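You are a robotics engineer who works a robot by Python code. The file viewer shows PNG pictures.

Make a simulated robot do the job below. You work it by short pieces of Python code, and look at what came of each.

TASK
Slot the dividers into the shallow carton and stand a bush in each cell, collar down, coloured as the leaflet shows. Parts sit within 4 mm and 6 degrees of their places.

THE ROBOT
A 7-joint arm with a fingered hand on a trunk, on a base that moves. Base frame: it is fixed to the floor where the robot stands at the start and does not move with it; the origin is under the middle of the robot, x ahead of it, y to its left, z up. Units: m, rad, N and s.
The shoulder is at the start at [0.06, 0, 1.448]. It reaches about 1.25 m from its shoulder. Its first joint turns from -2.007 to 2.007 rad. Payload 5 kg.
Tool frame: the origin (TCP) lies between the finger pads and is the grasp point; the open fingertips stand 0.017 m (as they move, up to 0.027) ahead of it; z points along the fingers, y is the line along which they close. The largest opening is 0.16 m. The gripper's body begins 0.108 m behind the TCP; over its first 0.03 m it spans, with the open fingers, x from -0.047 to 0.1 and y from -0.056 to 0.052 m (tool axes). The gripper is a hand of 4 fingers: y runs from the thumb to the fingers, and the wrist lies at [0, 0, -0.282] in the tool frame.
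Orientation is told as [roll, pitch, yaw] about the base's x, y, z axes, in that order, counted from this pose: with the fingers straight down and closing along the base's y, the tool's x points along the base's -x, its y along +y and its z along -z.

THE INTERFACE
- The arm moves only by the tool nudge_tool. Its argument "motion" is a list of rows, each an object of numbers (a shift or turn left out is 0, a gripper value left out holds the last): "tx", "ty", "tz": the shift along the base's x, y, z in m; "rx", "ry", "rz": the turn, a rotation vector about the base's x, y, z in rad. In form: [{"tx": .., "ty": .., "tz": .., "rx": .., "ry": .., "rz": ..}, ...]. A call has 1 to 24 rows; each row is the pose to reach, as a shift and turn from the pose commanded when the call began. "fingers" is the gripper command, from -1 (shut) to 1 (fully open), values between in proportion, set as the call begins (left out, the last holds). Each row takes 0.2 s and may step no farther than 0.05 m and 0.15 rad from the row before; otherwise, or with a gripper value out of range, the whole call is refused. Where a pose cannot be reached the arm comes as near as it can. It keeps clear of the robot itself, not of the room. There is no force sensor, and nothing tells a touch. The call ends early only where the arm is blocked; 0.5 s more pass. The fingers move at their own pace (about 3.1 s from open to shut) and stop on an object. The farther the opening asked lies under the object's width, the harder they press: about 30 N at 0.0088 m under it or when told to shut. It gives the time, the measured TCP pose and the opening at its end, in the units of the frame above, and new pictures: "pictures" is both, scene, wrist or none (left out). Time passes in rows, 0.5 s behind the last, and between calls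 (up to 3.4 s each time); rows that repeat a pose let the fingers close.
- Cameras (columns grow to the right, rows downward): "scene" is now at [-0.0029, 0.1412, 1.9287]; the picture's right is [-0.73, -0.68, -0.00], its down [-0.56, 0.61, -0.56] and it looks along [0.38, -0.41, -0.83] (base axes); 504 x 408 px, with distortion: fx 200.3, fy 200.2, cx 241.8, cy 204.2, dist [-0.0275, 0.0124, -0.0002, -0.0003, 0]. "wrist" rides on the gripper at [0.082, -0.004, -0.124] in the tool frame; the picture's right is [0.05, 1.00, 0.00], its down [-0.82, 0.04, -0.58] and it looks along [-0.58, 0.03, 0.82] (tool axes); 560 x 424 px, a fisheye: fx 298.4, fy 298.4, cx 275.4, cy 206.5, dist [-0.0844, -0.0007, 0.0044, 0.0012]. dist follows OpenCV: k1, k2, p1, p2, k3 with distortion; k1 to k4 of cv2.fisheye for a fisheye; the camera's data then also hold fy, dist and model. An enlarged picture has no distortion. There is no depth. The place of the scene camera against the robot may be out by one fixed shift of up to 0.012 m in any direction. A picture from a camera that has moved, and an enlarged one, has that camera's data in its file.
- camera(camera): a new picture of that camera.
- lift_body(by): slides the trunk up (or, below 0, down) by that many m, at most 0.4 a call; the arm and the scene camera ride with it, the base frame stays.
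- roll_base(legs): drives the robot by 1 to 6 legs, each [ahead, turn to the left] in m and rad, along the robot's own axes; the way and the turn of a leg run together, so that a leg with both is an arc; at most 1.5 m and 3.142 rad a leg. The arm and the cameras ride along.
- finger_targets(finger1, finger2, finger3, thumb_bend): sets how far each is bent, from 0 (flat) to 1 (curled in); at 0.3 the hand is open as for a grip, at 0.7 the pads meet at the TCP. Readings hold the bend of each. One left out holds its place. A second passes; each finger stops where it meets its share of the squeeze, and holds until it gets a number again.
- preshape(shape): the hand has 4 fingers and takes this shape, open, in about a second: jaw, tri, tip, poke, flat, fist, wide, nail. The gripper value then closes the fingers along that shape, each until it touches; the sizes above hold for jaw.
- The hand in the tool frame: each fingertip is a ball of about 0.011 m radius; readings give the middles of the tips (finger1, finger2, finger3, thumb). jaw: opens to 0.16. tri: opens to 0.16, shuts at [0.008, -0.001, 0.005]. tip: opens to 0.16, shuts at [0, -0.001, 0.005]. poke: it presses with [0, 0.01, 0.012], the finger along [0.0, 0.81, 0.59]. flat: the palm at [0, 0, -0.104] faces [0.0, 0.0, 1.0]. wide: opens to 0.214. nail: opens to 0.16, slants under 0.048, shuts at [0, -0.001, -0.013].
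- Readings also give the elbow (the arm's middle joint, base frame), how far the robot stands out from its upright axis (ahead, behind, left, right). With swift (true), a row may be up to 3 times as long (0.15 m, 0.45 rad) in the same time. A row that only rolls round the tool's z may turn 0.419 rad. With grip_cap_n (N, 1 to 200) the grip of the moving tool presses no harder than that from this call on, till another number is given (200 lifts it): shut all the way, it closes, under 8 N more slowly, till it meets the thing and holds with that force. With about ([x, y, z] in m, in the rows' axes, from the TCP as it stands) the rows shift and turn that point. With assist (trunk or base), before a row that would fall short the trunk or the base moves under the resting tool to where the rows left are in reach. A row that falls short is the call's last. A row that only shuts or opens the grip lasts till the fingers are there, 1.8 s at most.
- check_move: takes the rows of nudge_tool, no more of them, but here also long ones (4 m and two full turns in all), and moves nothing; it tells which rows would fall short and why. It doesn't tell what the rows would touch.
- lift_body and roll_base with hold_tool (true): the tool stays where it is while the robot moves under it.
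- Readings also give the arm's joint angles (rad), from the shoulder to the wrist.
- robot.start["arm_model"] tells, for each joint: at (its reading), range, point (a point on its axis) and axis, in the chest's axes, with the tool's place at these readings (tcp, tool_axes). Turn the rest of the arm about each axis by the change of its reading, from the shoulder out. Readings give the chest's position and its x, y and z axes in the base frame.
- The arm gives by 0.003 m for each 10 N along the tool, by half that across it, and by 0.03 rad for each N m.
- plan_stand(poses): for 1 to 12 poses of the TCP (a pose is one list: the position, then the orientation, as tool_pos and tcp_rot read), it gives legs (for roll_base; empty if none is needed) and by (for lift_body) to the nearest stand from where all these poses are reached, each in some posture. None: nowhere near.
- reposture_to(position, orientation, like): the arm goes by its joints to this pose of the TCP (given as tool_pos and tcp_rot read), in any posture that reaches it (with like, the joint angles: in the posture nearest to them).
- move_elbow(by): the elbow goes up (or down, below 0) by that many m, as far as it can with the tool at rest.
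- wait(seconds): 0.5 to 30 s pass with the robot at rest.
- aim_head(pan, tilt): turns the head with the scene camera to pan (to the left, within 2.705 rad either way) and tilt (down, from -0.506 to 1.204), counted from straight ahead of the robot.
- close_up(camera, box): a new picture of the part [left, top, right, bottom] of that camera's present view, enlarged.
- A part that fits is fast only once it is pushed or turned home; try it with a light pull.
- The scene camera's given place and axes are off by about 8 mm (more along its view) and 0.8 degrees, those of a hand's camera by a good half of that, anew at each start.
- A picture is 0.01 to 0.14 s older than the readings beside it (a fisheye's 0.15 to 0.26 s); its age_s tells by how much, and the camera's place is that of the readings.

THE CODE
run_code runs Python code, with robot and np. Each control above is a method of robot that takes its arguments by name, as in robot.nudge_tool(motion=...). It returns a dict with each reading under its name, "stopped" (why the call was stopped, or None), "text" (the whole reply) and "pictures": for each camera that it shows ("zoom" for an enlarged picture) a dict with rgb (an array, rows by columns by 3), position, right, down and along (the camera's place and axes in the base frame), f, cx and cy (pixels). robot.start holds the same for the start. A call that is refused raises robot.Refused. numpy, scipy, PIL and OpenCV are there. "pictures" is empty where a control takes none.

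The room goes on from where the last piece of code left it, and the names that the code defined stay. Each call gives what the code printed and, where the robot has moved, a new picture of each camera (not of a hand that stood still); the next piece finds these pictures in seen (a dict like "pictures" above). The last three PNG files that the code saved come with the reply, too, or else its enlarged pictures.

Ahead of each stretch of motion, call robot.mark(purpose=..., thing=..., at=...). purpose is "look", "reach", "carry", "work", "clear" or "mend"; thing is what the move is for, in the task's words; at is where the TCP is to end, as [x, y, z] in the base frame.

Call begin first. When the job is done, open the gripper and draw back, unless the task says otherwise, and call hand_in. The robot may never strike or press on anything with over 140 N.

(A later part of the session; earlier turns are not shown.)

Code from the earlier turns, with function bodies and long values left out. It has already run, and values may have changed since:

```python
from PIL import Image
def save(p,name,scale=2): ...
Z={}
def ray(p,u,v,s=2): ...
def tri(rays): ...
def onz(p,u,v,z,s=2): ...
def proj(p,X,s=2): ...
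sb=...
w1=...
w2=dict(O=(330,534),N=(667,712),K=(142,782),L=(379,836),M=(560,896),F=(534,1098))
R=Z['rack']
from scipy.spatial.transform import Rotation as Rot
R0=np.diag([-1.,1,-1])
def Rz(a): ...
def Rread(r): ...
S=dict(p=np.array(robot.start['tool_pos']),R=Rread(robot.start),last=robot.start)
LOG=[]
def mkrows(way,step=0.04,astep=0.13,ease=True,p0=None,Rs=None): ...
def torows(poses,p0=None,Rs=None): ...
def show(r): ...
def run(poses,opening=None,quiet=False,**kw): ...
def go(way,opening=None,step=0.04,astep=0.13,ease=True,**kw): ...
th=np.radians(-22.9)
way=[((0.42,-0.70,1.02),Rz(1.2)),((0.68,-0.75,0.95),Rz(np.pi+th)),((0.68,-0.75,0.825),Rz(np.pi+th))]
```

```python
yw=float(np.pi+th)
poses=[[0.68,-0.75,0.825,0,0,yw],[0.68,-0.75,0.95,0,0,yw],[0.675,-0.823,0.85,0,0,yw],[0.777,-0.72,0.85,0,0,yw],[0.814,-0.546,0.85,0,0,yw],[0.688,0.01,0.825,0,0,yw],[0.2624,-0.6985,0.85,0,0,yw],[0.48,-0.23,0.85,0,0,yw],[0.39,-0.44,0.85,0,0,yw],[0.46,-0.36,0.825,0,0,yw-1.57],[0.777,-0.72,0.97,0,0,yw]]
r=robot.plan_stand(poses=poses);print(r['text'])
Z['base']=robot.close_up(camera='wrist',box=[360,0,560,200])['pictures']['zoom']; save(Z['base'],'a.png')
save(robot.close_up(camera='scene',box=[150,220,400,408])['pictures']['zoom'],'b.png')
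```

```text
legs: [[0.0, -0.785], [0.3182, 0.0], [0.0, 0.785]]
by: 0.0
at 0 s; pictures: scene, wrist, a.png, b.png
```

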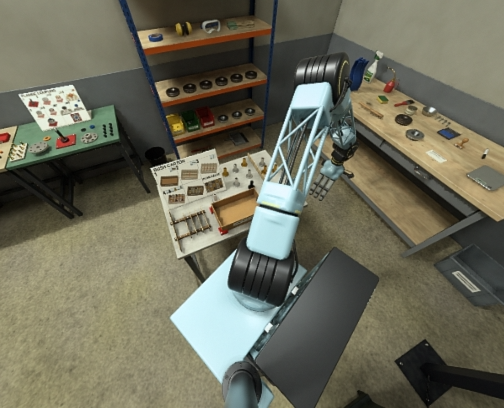

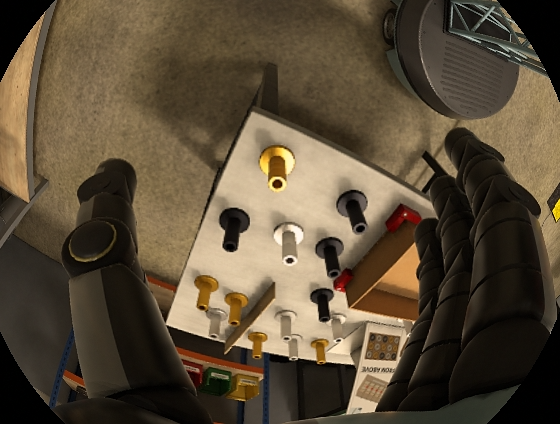

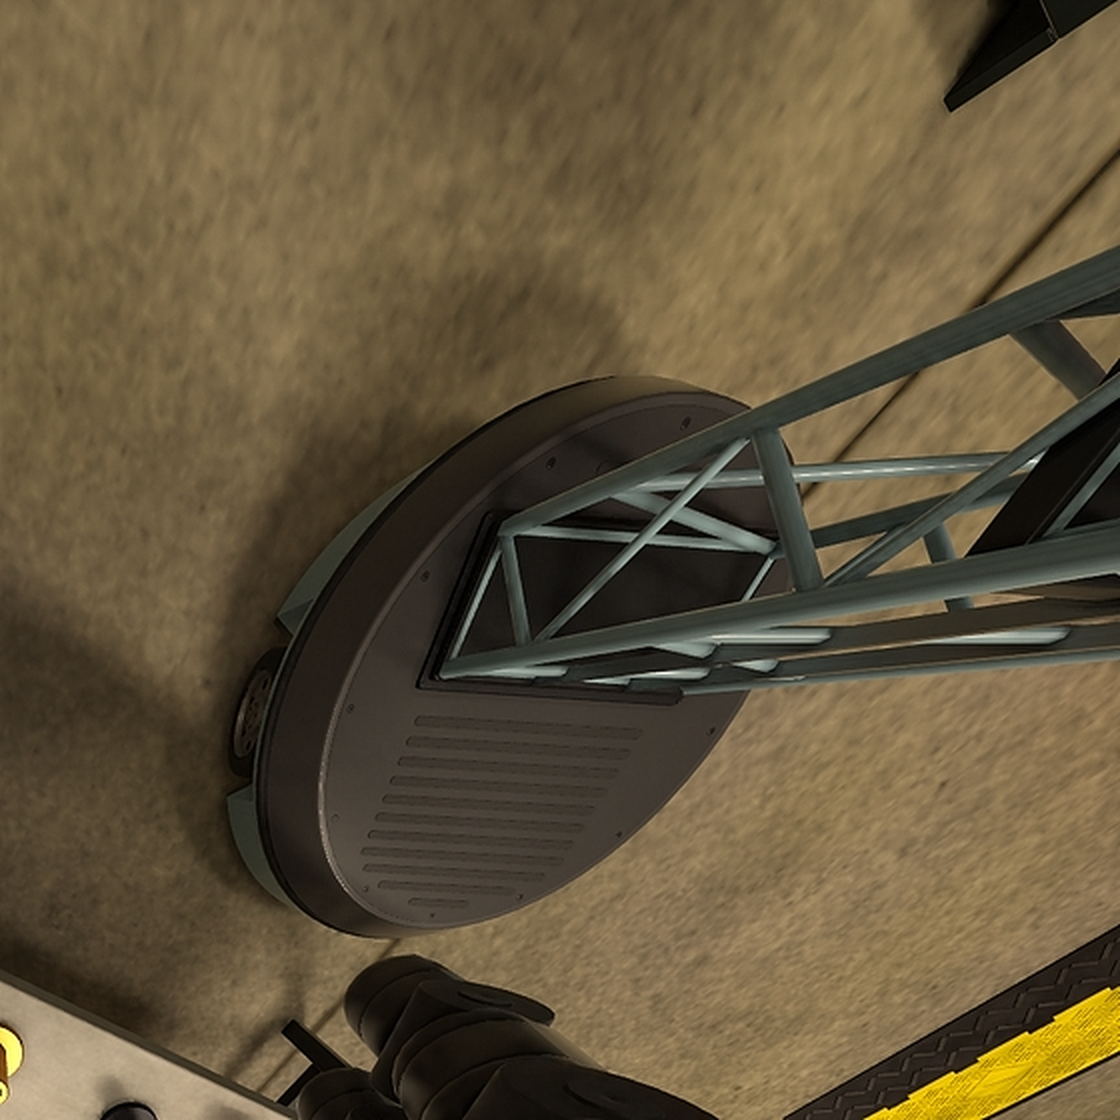

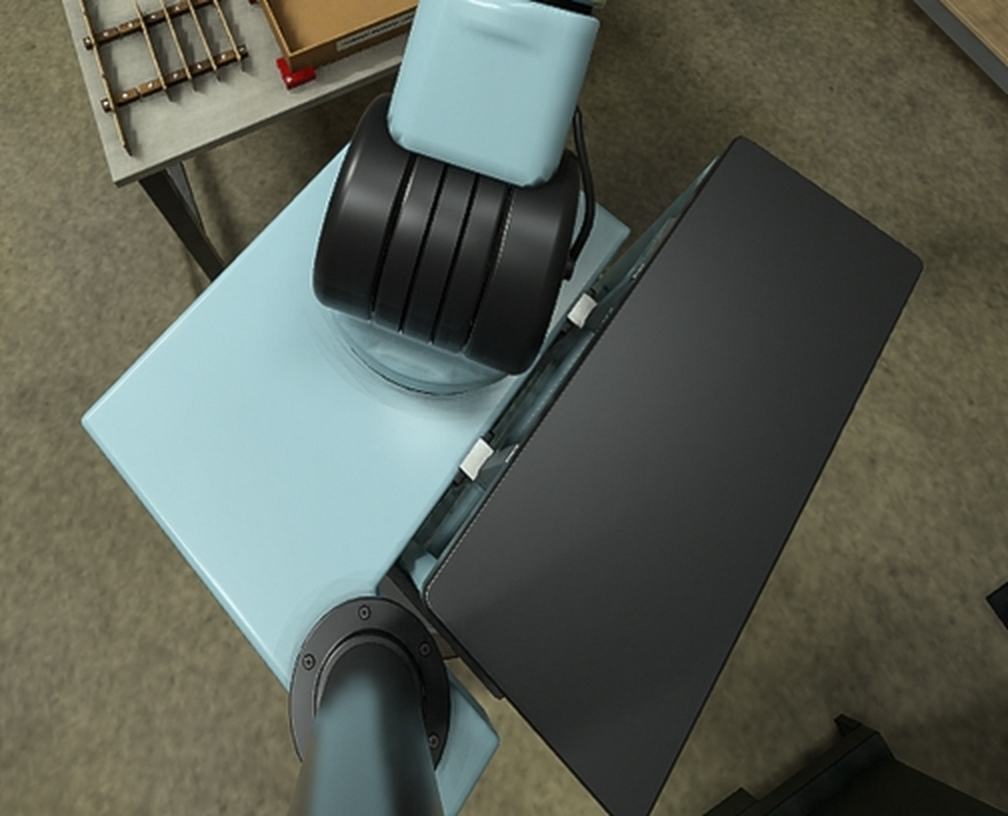

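```python
robot.mark(purpose='reach',thing='long divider standing among the bushes',at=[0.143,-0.708,1.07])
r=robot.roll_base(legs=[[0,-1.0],[0.15,0]],hold_tool=True); print(r['text']); LOG.append(r)
robot.mark(purpose='look',thing='carton',at=r['tool_pos'])
r=robot.aim_head(pan=0.22,tilt=1.13); print(r['text']); LOG.append(r)
S['p']=np.array(r['tool_pos']);S['R']=Rread(r)
```

```text
time: 11.8
tool_pos: [0.1436, -0.7069, 1.0705]
tcp_rot: [0.0, 0.0, 0.001]
opening: 0.1599
shape: jaw
bend: [0.3, 0.3, 0.3, 0.3]
fingertips: [[0.0292, 0.0897, 0.0057], [0.0001, 0.0892, 0.0059], [-0.0303, 0.0906, 0.0057], [0.0003, -0.0917, 0.0036]]
joint angles: [0.367, 0.75, -0.168, 2.136, 0.415, 0.284, 2.82]
elbow: [0.1784, -0.5429, 1.7862]
trunk travel left (down, up): [-0.802, 0.188]
robot x, y, heading: [0.0813, -0.1241, -1.001]
stands out: [0.621, 0.31, 0.35, 0.357]
chest position: [0.0805, -0.1256, 1.4469]
chest axes: [[0.538, -0.843, 0.0002], [0.843, 0.538, 0.0], [-0.0001, 0.0002, 1.0]]
head pan, tilt: [-0.824, 0.974]
time: 13.6
tool_pos: [0.1437, -0.7071, 1.0703]
tcp_rot: [0.0, 0.0, 0.001]
opening: 0.1599
shape: jaw
bend: [0.3, 0.3, 0.3, 0.3]
fingertips: [[0.0292, 0.0897, 0.0057], [0.0001, 0.0892, 0.0059], [-0.0303, 0.0906, 0.0057], [0.0003, -0.0917, 0.0036]]
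joint angles: [0.367, 0.75, -0.168, 2.136, 0.415, 0.286, 2.82]
elbow: [0.1784, -0.5429, 1.7862]
trunk travel left (down, up): [-0.802, 0.188]
robot x, y, heading: [0.0812, -0.124, -1.001]
stands out: [0.622, 0.31, 0.35, 0.357]
chest position: [0.0806, -0.1259, 1.4469]
chest axes: [[0.538, -0.843, -0.0001], [0.843, 0.538, 0.0], [0.0, -0.0001, 1.0]]
head pan, tilt: [0.222, 1.131]
at 14 s; pictures: scene, wrist
```

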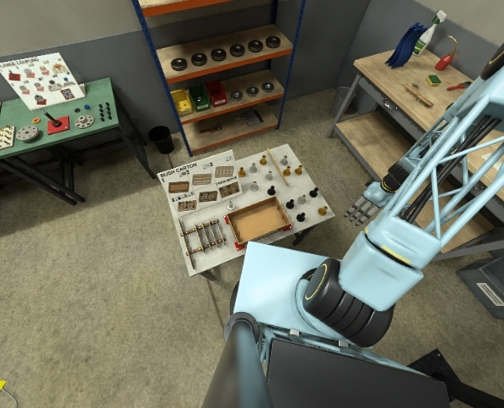

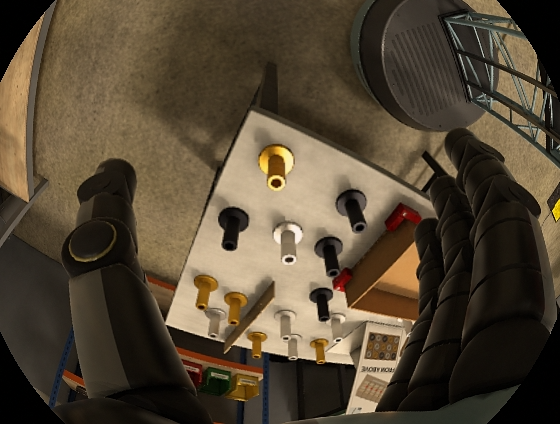

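```python
def cu(cam,box,name=None,key=None,scale=2):
    p=robot.close_up(camera=cam,box=[float(b) for b in box])['pictures']['zoom']
    p['read']={k:S['last'][k] for k in ('tool_pos','tcp_rot','fingertips')}; p['cam']=cam
    if key: Z[key]=p
    if name: save(p,name,scale)
    return p
S['last']=r
cu('scene',[218,190,298,254],'a.png','s2c')
cu('scene',[172,200,248,262],'b.png','s2r')
cu('scene',[240,142,336,228],'c.png','s2b')
print({a:b for a,b in Z['s2c'].items() if a!='rgb'})
```

```text
{'position': array([ 0.2692, -0.016 ,  1.9163]), 'right': array([-0.7043, -0.7099,  0.    ]), 'down': array([-0.6422,  0.6372, -0.4261]), 'along': array([ 0.3025, -0.3001, -0.9047]), 'f': 1257.5, 'cx': 149.4, 'cy': 91.8, 'age_s': 0.052, 'read': {'tool_pos': [0.1437, -0.7071, 1.0703], 'tcp_rot': [0.0, 0.0, 0.001], 'fingertips': [[0.0292, 0.0897, 0.0057], [0.0001, 0.0892, 0.0059], [-0.0303, 0.0906, 0.0057], [0.0003, -0.0917, 0.0036]]}, 'cam': 'scene'}
at 14 s; pictures: a.png, b.png, c.png
```

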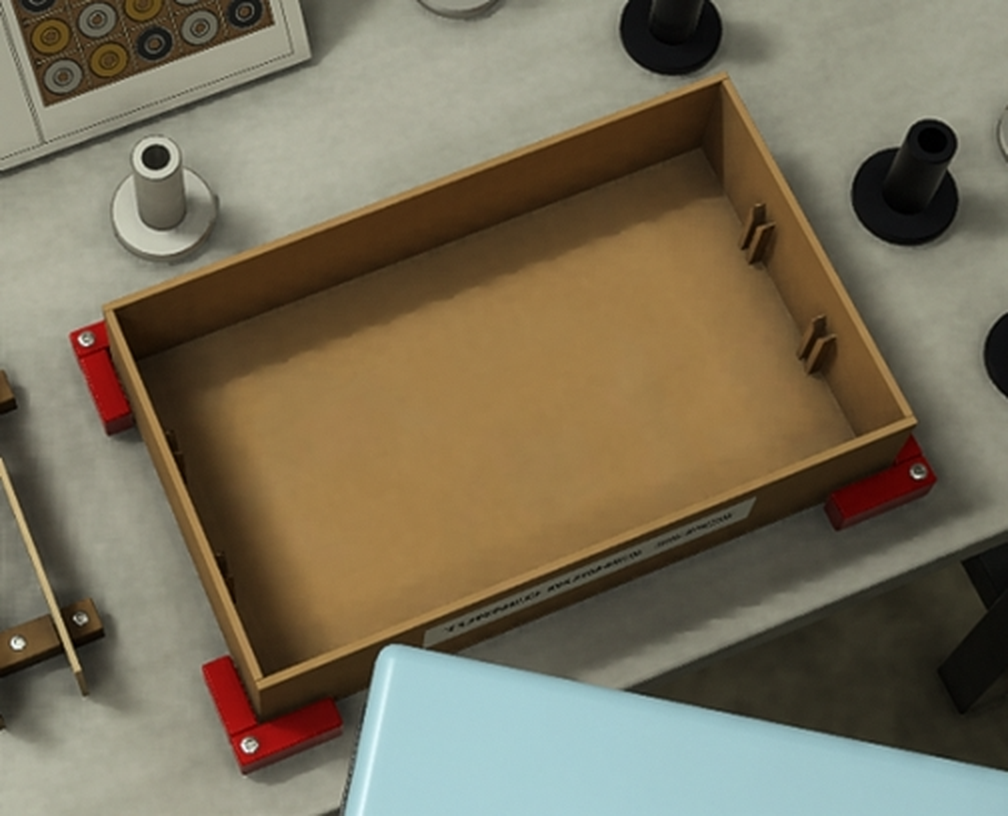

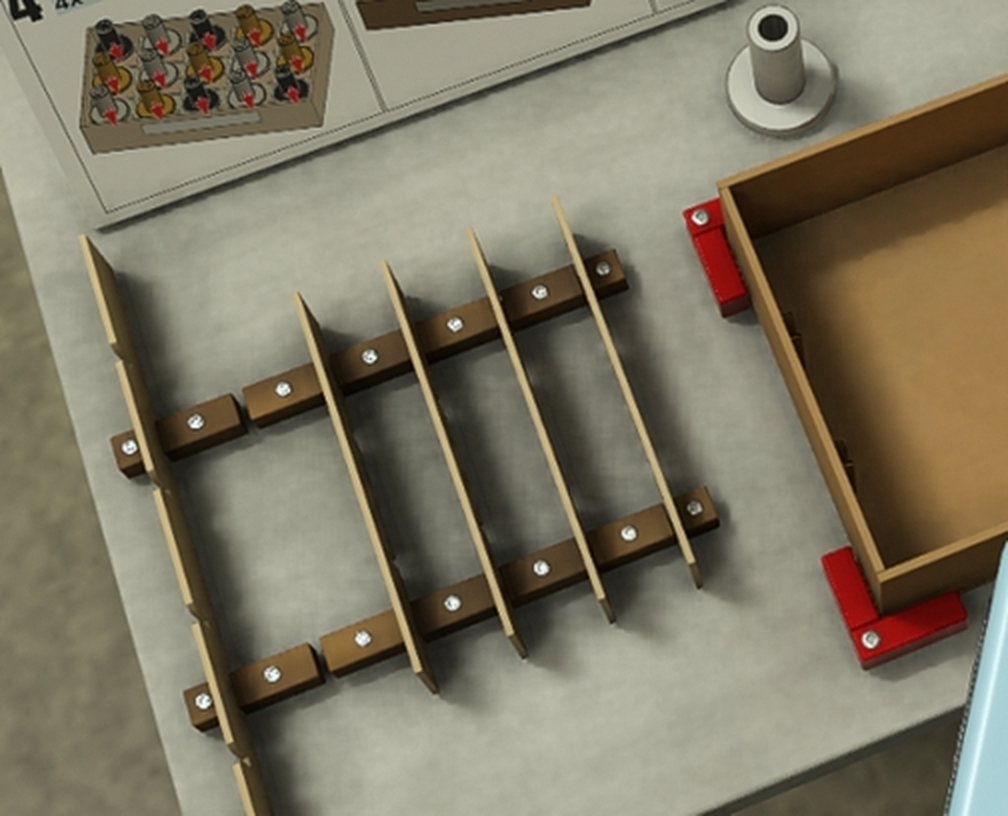

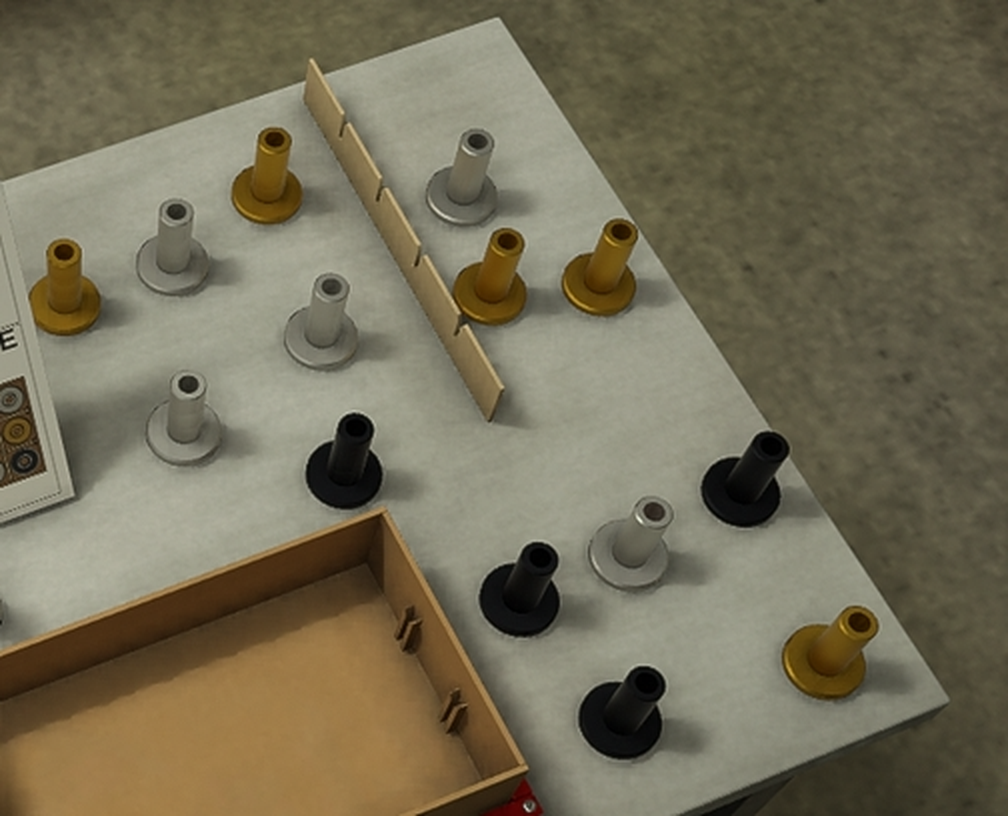

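```python
way=[((0.42,-0.70,1.01),Rz(1.2)),((0.68,-0.75,0.95),Rz(np.pi+th)),((0.68,-0.75,0.825),Rz(np.pi+th))]
print(robot.check_move(motion=torows([(np.array(p),R) for p,R in way]))['text'])
robot.mark(purpose='reach',thing='long divider standing among the bushes',at=[0.68,-0.75,0.83])
r=go(way[:1],astep=0.14)
cu('wrist',[190,200,400,400],'a.png','wB1')
cu('wrist',[170,20,400,250],'b.png','wB2')
```

```text
every row is in reach
fingertips at the last pose, as now bent (base frame): [[0.673, -0.844, 0.82], [0.645, -0.832, 0.82], [0.617, -0.821, 0.82], [0.716, -0.665, 0.822]]
t 16.0 pos [0.4212, -0.6979, 1.0076] rot [0.002, 0.004, 1.198] open 0.1599 stopped None
  err mm [ 1.2  2.1 -2.4] mrad [-3.0001  3.3165 -2.004 ] q [-0.028, 0.925, -0.073, 1.908, 0.178, 0.314, 2.325] chest [0.0808, -0.1259, 1.4473]
at 16 s; pictures: scene, wrist, a.png, b.png
```

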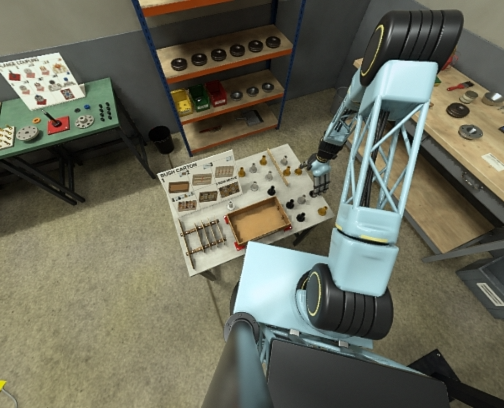

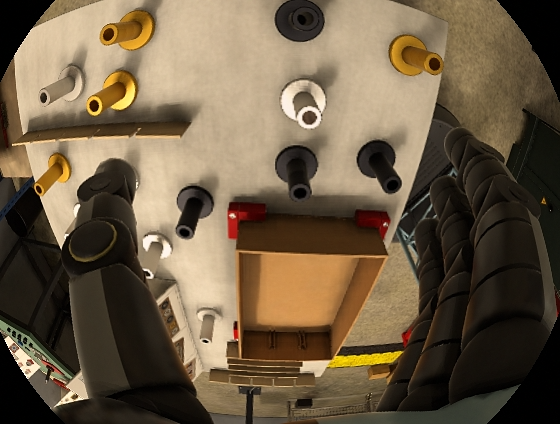

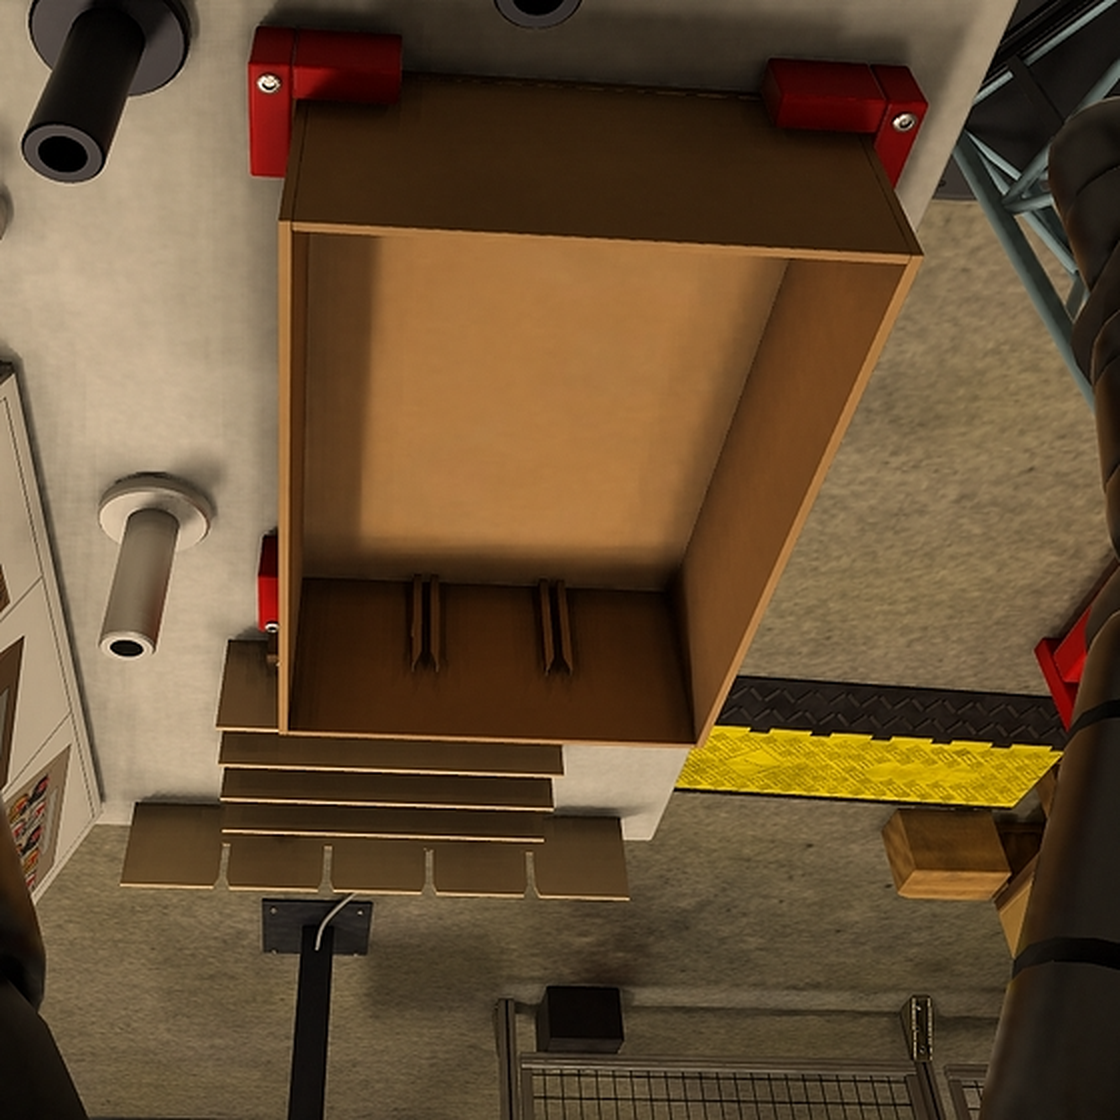

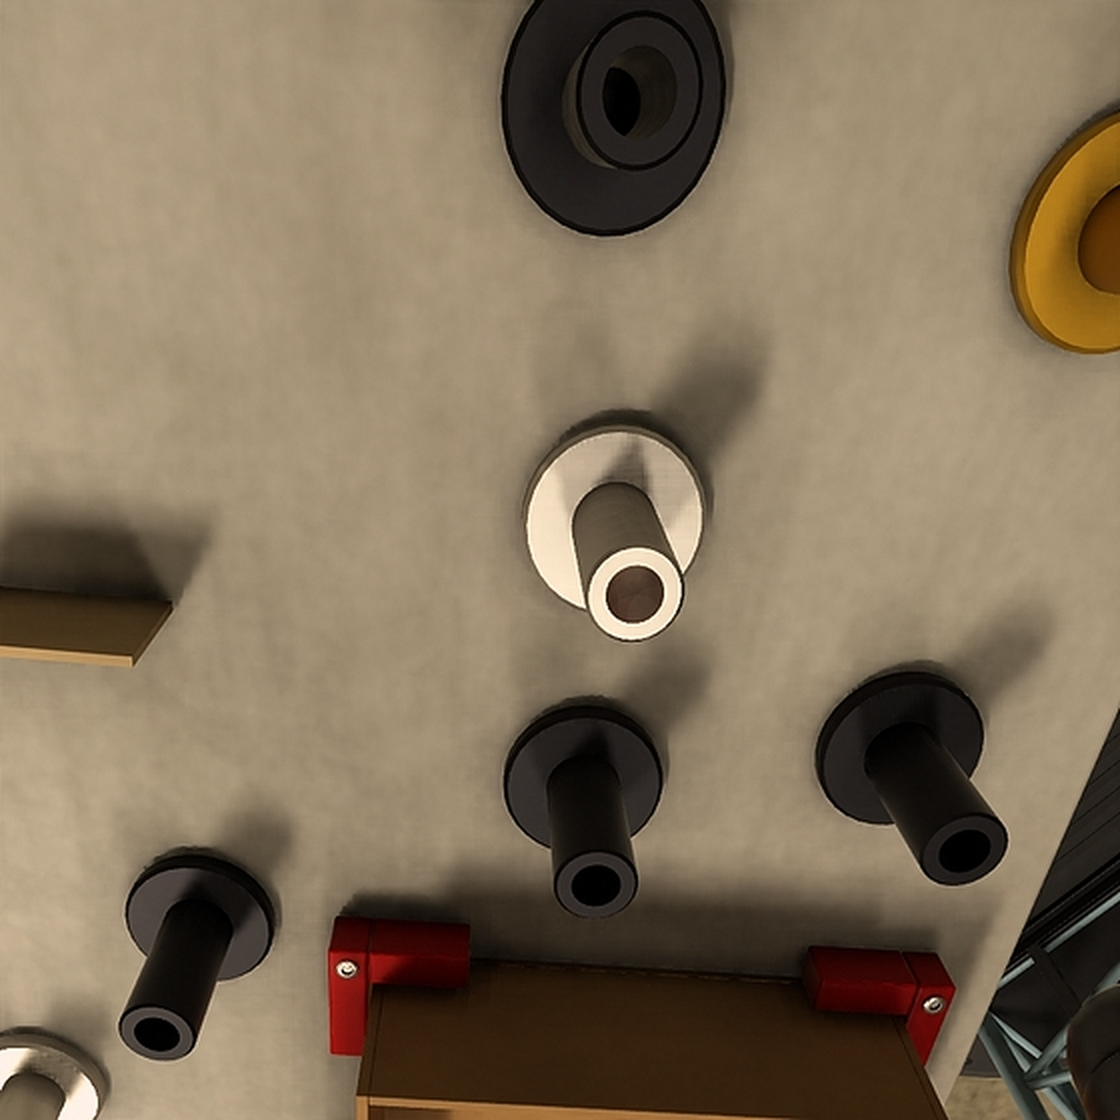

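```python
r=robot.camera(camera='wrist'); print(r['text']); print({k:v for k,v in r.items() if k not in('text','pictures')})
for p in (r['pictures']['wrist'],seen['wrist'],Z['wB1'],Z['wB2']): print(p['position'],p['right'],p['down'],p['along'])
# mount from the start
def camR(p): 
    M=np.stack([p['right'],p['down'],p['along']],1); U,_,V=np.linalg.svd(M); return U@V
for rr in [robot.start]:
    p=rr['pictures']['wrist']; Rt=Rread(rr)@R0
    MT=Rt.T@(p['position']-np.array(rr['tool_pos'])); MR=Rt.T@camR(p); print(MT,MR)
def toolpose(p):
    Rt=camR(p)@MR.T; return p['position']-Rt@MT, Rt@R0.T
for p in (seen['wrist'],Z['wB1']):
    a,b=toolpose(p); print(a,Rot.from_matrix(b).as_euler('xyz'))
Z['wB']=r['pictures']['wrist']
cu('wrist',[0,0,200,240],'a.png','wB3')
cu('wrist',[230,300,345,395],'b.png','wB4')
cu('wrist',[330,0,470,230],'c.png','wB5')
```

```text
taken
{'stopped': None, 'taken': ''}
[ 0.3969 -0.7768  1.1322] [-0.9489  0.3155  0.002 ] [0.2592 0.7758 0.5754] [ 0.18    0.5465 -0.8179]
[ 0.3969 -0.7768  1.1322] [-0.9489  0.3155  0.002 ] [0.2592 0.7758 0.5754] [ 0.18    0.5465 -0.8179]
[ 0.3969 -0.7768  1.1322] [-0.9489  0.3155  0.002 ] [0.2592 0.7758 0.5754] [ 0.18    0.5465 -0.8179]
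[ 0.3969 -0.7768  1.1322] [-0.9489  0.3155  0.002 ] [0.2592 0.7758 0.5754] [ 0.18    0.5465 -0.8179]
[ 0.0812 -0.0038 -0.1247] [[ 0.0517 -0.8153 -0.5768]
 [ 0.9987  0.0417  0.0305]
 [-0.0008 -0.5776  0.8163]]
[ 0.4227 -0.7001  1.0073] [0.001  0.0028 1.1981]
[ 0.4227 -0.7001  1.0073] [0.001  0.0028 1.1981]
at 16 s; pictures: a.png, b.png, c.png
```

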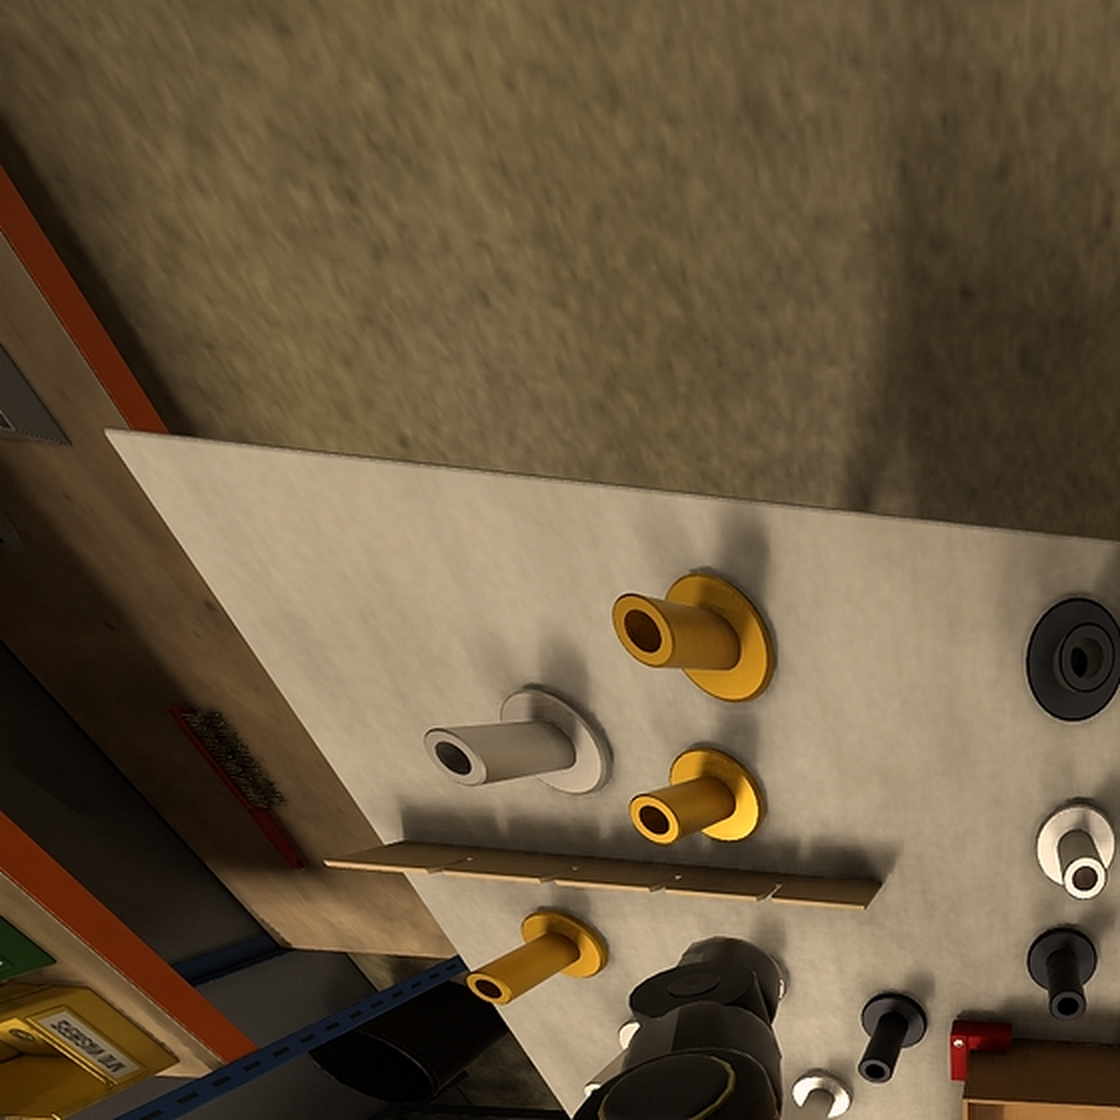

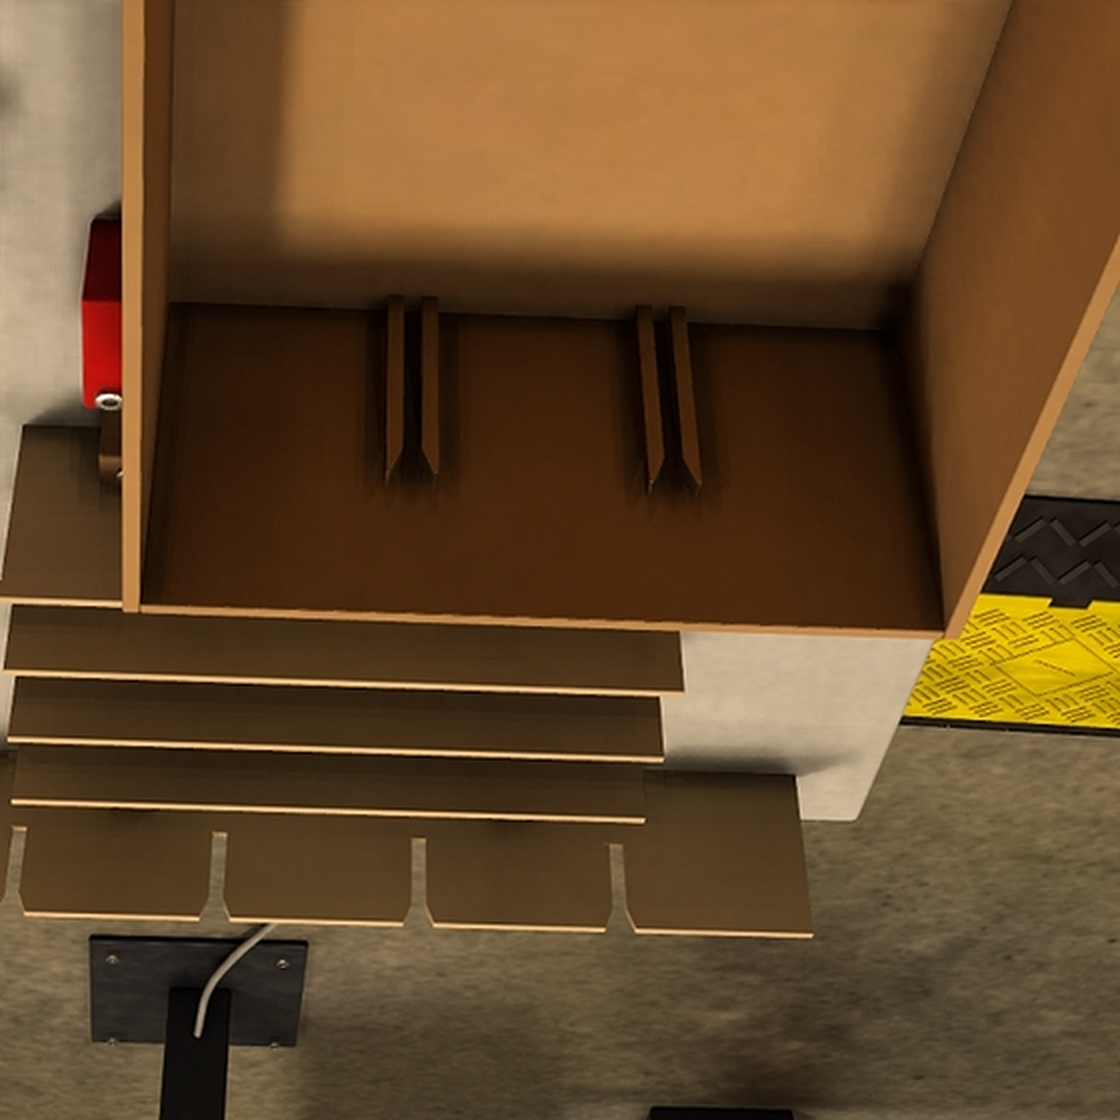

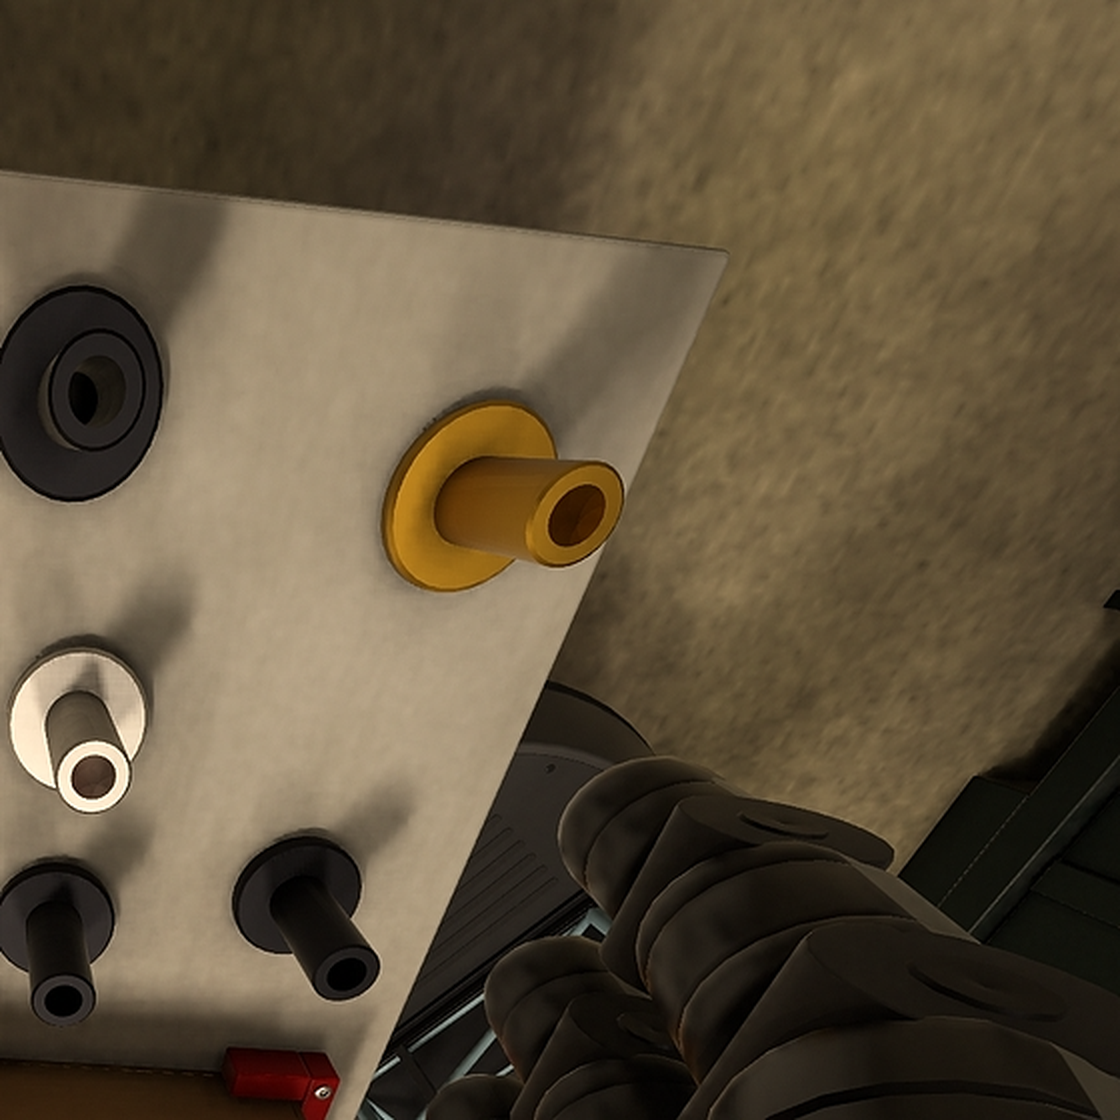

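```python
from scipy.optimize import least_squares
OBS=[]  # (view, pickey, name, u, v)
def obs(view,key,**pts):
    for n,(u,v) in pts.items(): OBS.append((view,key,n,u,v))
obs('S1','bush',**sb,dF=(473,175),cFR=(559,648))
obs('S1','cart',J=(253,215),cFL=(200,336),cFR=(770,127),cNL=(340,646),sFL=(191,386),sNL=(339,721),F=(737,46))
obs('S1','cl',cFL=(287,76),cNL=(516,581),sFL=(273,157),sNL=(515,703))
obs('W1','w1',**w1,sFR=(924,404),cFR=(980,508),dN=(625,441),dF=(372,761))
obs('W1','w2',**w2,sNR=(876,658),sFR=(582,963),cFR=(634,1054))
obs('S2','s2b',A=(64,252),B=(176,212),C=(274,139),D=(331,286),E=(188,384),F=(356,426),G=(478,141),H=(507,241),I=(620,233),K=(770,446),L=(654,512),M=(540,557),N=(647,683),O=(860,622),dF=(312,60),dN=(503,390),cFR=(385,507),cNR=(528,769))
obs('S2','s2c',J=(156,156),M=(934,139),cFL=(103,307),cFR=(726,73),cNR=(917,422),cNL=(258,687),sFL=(86,339),sNL=(249,745),sNR=(918,471))
obs('S2','s2r',J=(773,27),cFL=(717,184),cNL=(880,581),sFL=(700,217),sNL=(870,638))
obs('W2','wB1',F=(63,152),J=(126,648),cFR=(279,221),cNR=(923,255),sFR=(268,83),sNR=(904,122),cFL=(279,735),cNL=(706,746))
obs('W2','wB2',K=(640,91),L=(635,594),M=(595,885),N=(962,850),F=(156,1033),sFR=(347,968),sNR=(934,1004),dN=(132,660))
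obs('W2','wB3',I=(643,630),G=(453,757),H=(654,819),C=(488,988),dF=(326,862),dN=(865,905))
obs('W2','wB5',O=(576,515))
obs('W2','wB4',cFL=(122,611),cNL=(958,638),sFL=(109,400))
BUSH=list('ABCDEFGHIJKLMNO')
GROUPS={'zb':BUSH,'zc':['cFL','cFR','cNL','cNR'],'zs':['sFL','sFR','sNL','sNR'],'zd':['dF','dN']}
def BA(verbose=True,sp=0.0008,sr=0.001):
    global CAL,PT
    views=sorted({o[0] for o in OBS}); names=sorted({o[2] for o in OBS})
    names=[n for n in names if len({o[0] for o in OBS if o[2]==n})>=2 or any(n in g for g in GROUPS.values())]
    O=[o for o in OBS if o[2] in names]
    X0=[]
    for n in names:
        rs=[ray(Z[o[1]],o[3],o[4]) for o in O if o[2]==n]
        if len({o[0] for o in O if o[2]==n})>=2: X0.append(tri(rs)[0])
        else: X0.append(rs[0][0]+rs[0][1]*(0.84-rs[0][0][2])/rs[0][1][2])
    vi=np.array([views.index(o[0]) for o in O]); ni=np.array([names.index(o[2]) for o in O])
    vp={o[0]:Z[o[1]] for o in O}
    P0=np.array([vp[v]['position'] for v in views]); RR=np.array([camR(vp[v]) for v in views])
    isw=np.array([v[0]=='W' for v in views])
    D=np.array([camR(Z[o[1]]).T@ray(Z[o[1]],o[3],o[4])[1] for o in O])
    sig=np.array([max(0.8/Z[o[1]]['f']*(0.7 if o[0][0]=='W' else 1),0.0004) for o in O])
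    nv=len(views)
    def un(x): return x[:6],x[6:12],x[12:12+6*nv].reshape(nv,6),x[12+6*nv:].reshape(-1,3)
    def f(x):
        mw,ms,dv,X=un(x)
        m=np.where(isw[:,None],mw,ms)+dv
        P=P0+np.einsum('vij,vj->vi',RR,m[:,:3]); Rc=RR@Rot.from_rotvec(m[:,3:]).as_matrix()
        c=np.einsum('oij,oi->oj',Rc[vi],X[ni]-P[vi]); c/=np.linalg.norm(c,axis=1)[:,None]
        e=(np.cross(c,D)/sig[:,None]); e=e/np.sqrt(np.sqrt(1+(e**2).sum(1)/9))[:,None]
        res=[e.ravel(),mw[:3]/0.004,mw[3:]/0.008,ms[:3]/0.010,ms[3:]/0.014]
        res+=[(dv[:,:3]/np.where(isw,sp,0.004)[:,None]).ravel(),(dv[:,3:]/np.where(isw,sr,0.002)[:,None]).ravel()]
        for g in GROUPS.values():
            idx=[names.index(n) for n in g if n in names]
            if idx: res.append((X[idx,2]-X[idx,2].mean())/0.0001)
        return np.concatenate(res)
    x0=np.concatenate([np.zeros(12+6*nv),np.array(X0).ravel()])
    s=least_squares(f,x0,x_scale=0.001)
    mw,ms,dv,X=un(s.x); cov=np.linalg.inv(s.jac.T@s.jac); sd=np.sqrt(np.diag(cov))
    CAL=dict(W=mw,S=ms,dv=dict(zip(views,dv))); PT=dict(zip(names,X))
    if verbose:
        print('wrist',mw*1000,'+-',sd[:6]*1000); print('scene',ms*1000)
        for v,d in zip(views,dv): print(v,d*1000)
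        e=np.linalg.norm(s.fun[:3*len(O)].reshape(-1,3),axis=1); print('rms',np.sqrt((e**2).mean()),[(o[:3],round(float(a),1)) for o,a in zip(O,e) if a>2.5])
        if verbose>1:
            for n,x,d in zip(names,X,sd[12+6*nv:].reshape(-1,3)): print(n,x,d*1000)
def cor(p,view=None):
    """picture with corrected camera pose"""
    if isinstance(p,str):
        if view is None: view=next((o[0] for o in OBS if o[1]==p),None)
        p=Z[p]
    isw=p['position'][2]<1.6
    m=CAL['W' if isw else 'S']+(CAL['dv'][view] if view in CAL['dv'] else 0)
    Rc=camR(p); q=dict(p); q['position']=p['position']+Rc@m[:3]; Rn=Rc@Rot.from_rotvec(m[3:]).as_matrix()
    q['right'],q['down'],q['along']=Rn.T; return q
BA(2)
for a,b in [('cFL','cFR'),('cNL','cNR'),('cFL','cNL'),('cFR','cNR'),('dF','dN')]:
    d=PT[a]-PT[b]; print(a,b,np.linalg.norm(d),np.degrees(np.arctan2(d[1],d[0])))
```

```text
wrist [ -5.3868   5.025    6.9068 -10.1497  -3.7659   5.2757] +- [2.204  2.9868 3.2097 1.1456 3.5099 4.6973]
scene [  3.5009 -15.0675  -9.7891   2.4151  -0.0089  13.7235]
S1 [-0.4219 -2.5475 -0.3434 -0.7278  0.1966  0.1983]
S2 [ 0.9818  0.1372 -1.2229  0.7769 -0.1966  0.0818]
W1 [-0.3292 -0.1646  0.156  -0.2725 -0.9189  0.8084]
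W2 [ 0.1138  0.3655  0.1203  0.1139  0.8601 -0.7259]
rms 0.7491774946992699 [(('W1', 'w2', 'F'), 2.6)]
A [ 0.8095 -0.5614  0.873 ] [4.3588 3.3163 4.7216]
B [ 0.778  -0.6391  0.873 ] [4.1787 3.2808 4.7216]
C [ 0.7706 -0.732   0.873 ] [4.256  3.5177 4.7216]
D [ 0.661  -0.6663  0.873 ] [3.3715 2.7821 4.7216]
E [ 0.6775 -0.5433  0.873 ] [3.3621 2.6041 4.7215]
F [ 0.577  -0.5946  0.873 ] [2.6352 2.1463 4.7212]
G [ 0.6679 -0.8298  0.873 ] [3.777  3.5378 4.7218]
H [ 0.5997 -0.7778  0.873 ] [3.1897 3.0039 4.7218]
I [ 0.5486 -0.838   0.873 ] [3.0753 3.19   4.7219]
J [ 0.6879 -0.343   0.8731] [3.5096 2.9289 4.7212]
K [ 0.3773 -0.7705  0.873 ] [1.991  2.3642 4.7214]
L [ 0.4021 -0.6797  0.8731] [1.7535 1.8532 4.7214]
M [ 0.4334 -0.6039  0.8731] [1.7307 1.5969 4.7213]
N [ 0.3348 -0.582   0.873 ] [1.2553 1.2719 4.721 ]
O [ 0.2657 -0.7057  0.873 ] [1.5577 1.8673 4.721 ]
cFL [ 0.6475 -0.2705  0.8829] [3.3571 3.0426 4.6774]
cFR [ 0.5242 -0.5581  0.8829] [2.2439 1.8401 4.6769]
cNL [ 0.4732 -0.1963  0.8829] [2.5927 2.8987 4.6779]
cNR [ 0.3502 -0.4842  0.8829] [1.2779 1.2627 4.6774]
dF [ 0.8104 -0.8197  0.851 ] [4.7596 4.0814 4.876 ]
dN [ 0.5329 -0.6975  0.851 ] [2.5495 2.347  4.8755]
sFL [ 0.6594 -0.266   0.8306] [3.4576 3.1085 4.9272]
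sFR [ 0.529  -0.5703  0.8306] [2.2872 1.8881 4.9278]
sNL [ 0.469  -0.1845  0.8306] [2.6444 2.9716 4.928 ]
sNR [ 0.3387 -0.4885  0.8306] [1.2199 1.1938 4.9273]
cFL cFR 0.31295282955003145 66.79729346826329
cNL cNR 0.313091467976051 66.8573647045794
cFL cNL 0.1894139483217606 -23.058342233684648
cFR cNR 0.18908609277009508 -23.016134405421276
dF dN 0.3032563534264752 -23.764213335806364
at 16 s; pictures: none, as the robot has not moved
```

```python
from PIL import ImageDraw
def draw(p,name,lines=(),pts=(),scale=2,q=None,gain=1.0,gamma=1.0):
    q=q or p
    a=(np.clip((p['rgb']/255.)*gain,0,1)**gamma*255).astype('uint8')
    im=Image.fromarray(a); im=im.resize((im.width*scale,im.height*scale),Image.LANCZOS); d=ImageDraw.Draw(im)
    for L,c in lines:
        uv=proj(q,np.array(L),scale); d.line([tuple(x) for x in uv],fill=c,width=1)
    for X,c in pts:
        u,v=proj(q,np.array(X),scale)[0]; d.line([(u-5,v),(u+5,v)],fill=c); d.line([(u,v-5),(u,v+5)],fill=c)
    im.save(name)
def ball(q,c,r=0.011):
    d=c-q['position']; D=np.linalg.norm(d); d/=D; a=np.cross(d,[0,0,1.]); a/=np.linalg.norm(a); b=np.cross(d,a)
    t=np.linspace(0,2*np.pi,50); k=r/np.sqrt(1-(r/D)**2)
    return c+k*(np.outer(np.cos(t),a)+np.outer(np.sin(t),b))
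MT=np.array([0.0812,-0.0038,-0.1247])
tips=np.array([[0.03,0.0902,0.006],[0,0.0902,0.006],[-0.03,0.0902,0.006],[0,-0.0917,0.0036]])
for box,n,key in [([400,110,520,270],'a.png','tipF'),([50,140,160,280],'b.png','tipT')]:
    p=cu('wrist',box,None,key); tp,Rt=toolpose(p); T=tp+tips@(Rt@R0).T
    q=cor(p)
    # draw nominal in red, calibrated in green
    im=Image.fromarray((np.clip(p['rgb']/255.,0,1)**0.55*255).astype('uint8')).resize((1120,1120),Image.LANCZOS); d=ImageDraw.Draw(im)
    for qq,c in((p,'red'),(q,'lime')):
        for t in T: d.line([tuple(x) for x in proj(qq,ball(qq,t))],fill=c)
    im.save(n)
print(S['last']['fingertips'])
```

```text
[[0.0292, 0.0897, 0.0057], [0.0001, 0.0892, 0.0059], [-0.0303, 0.0906, 0.0057], [0.0003, -0.0917, 0.0036]]
at 16 s; pictures: a.png, b.png
```

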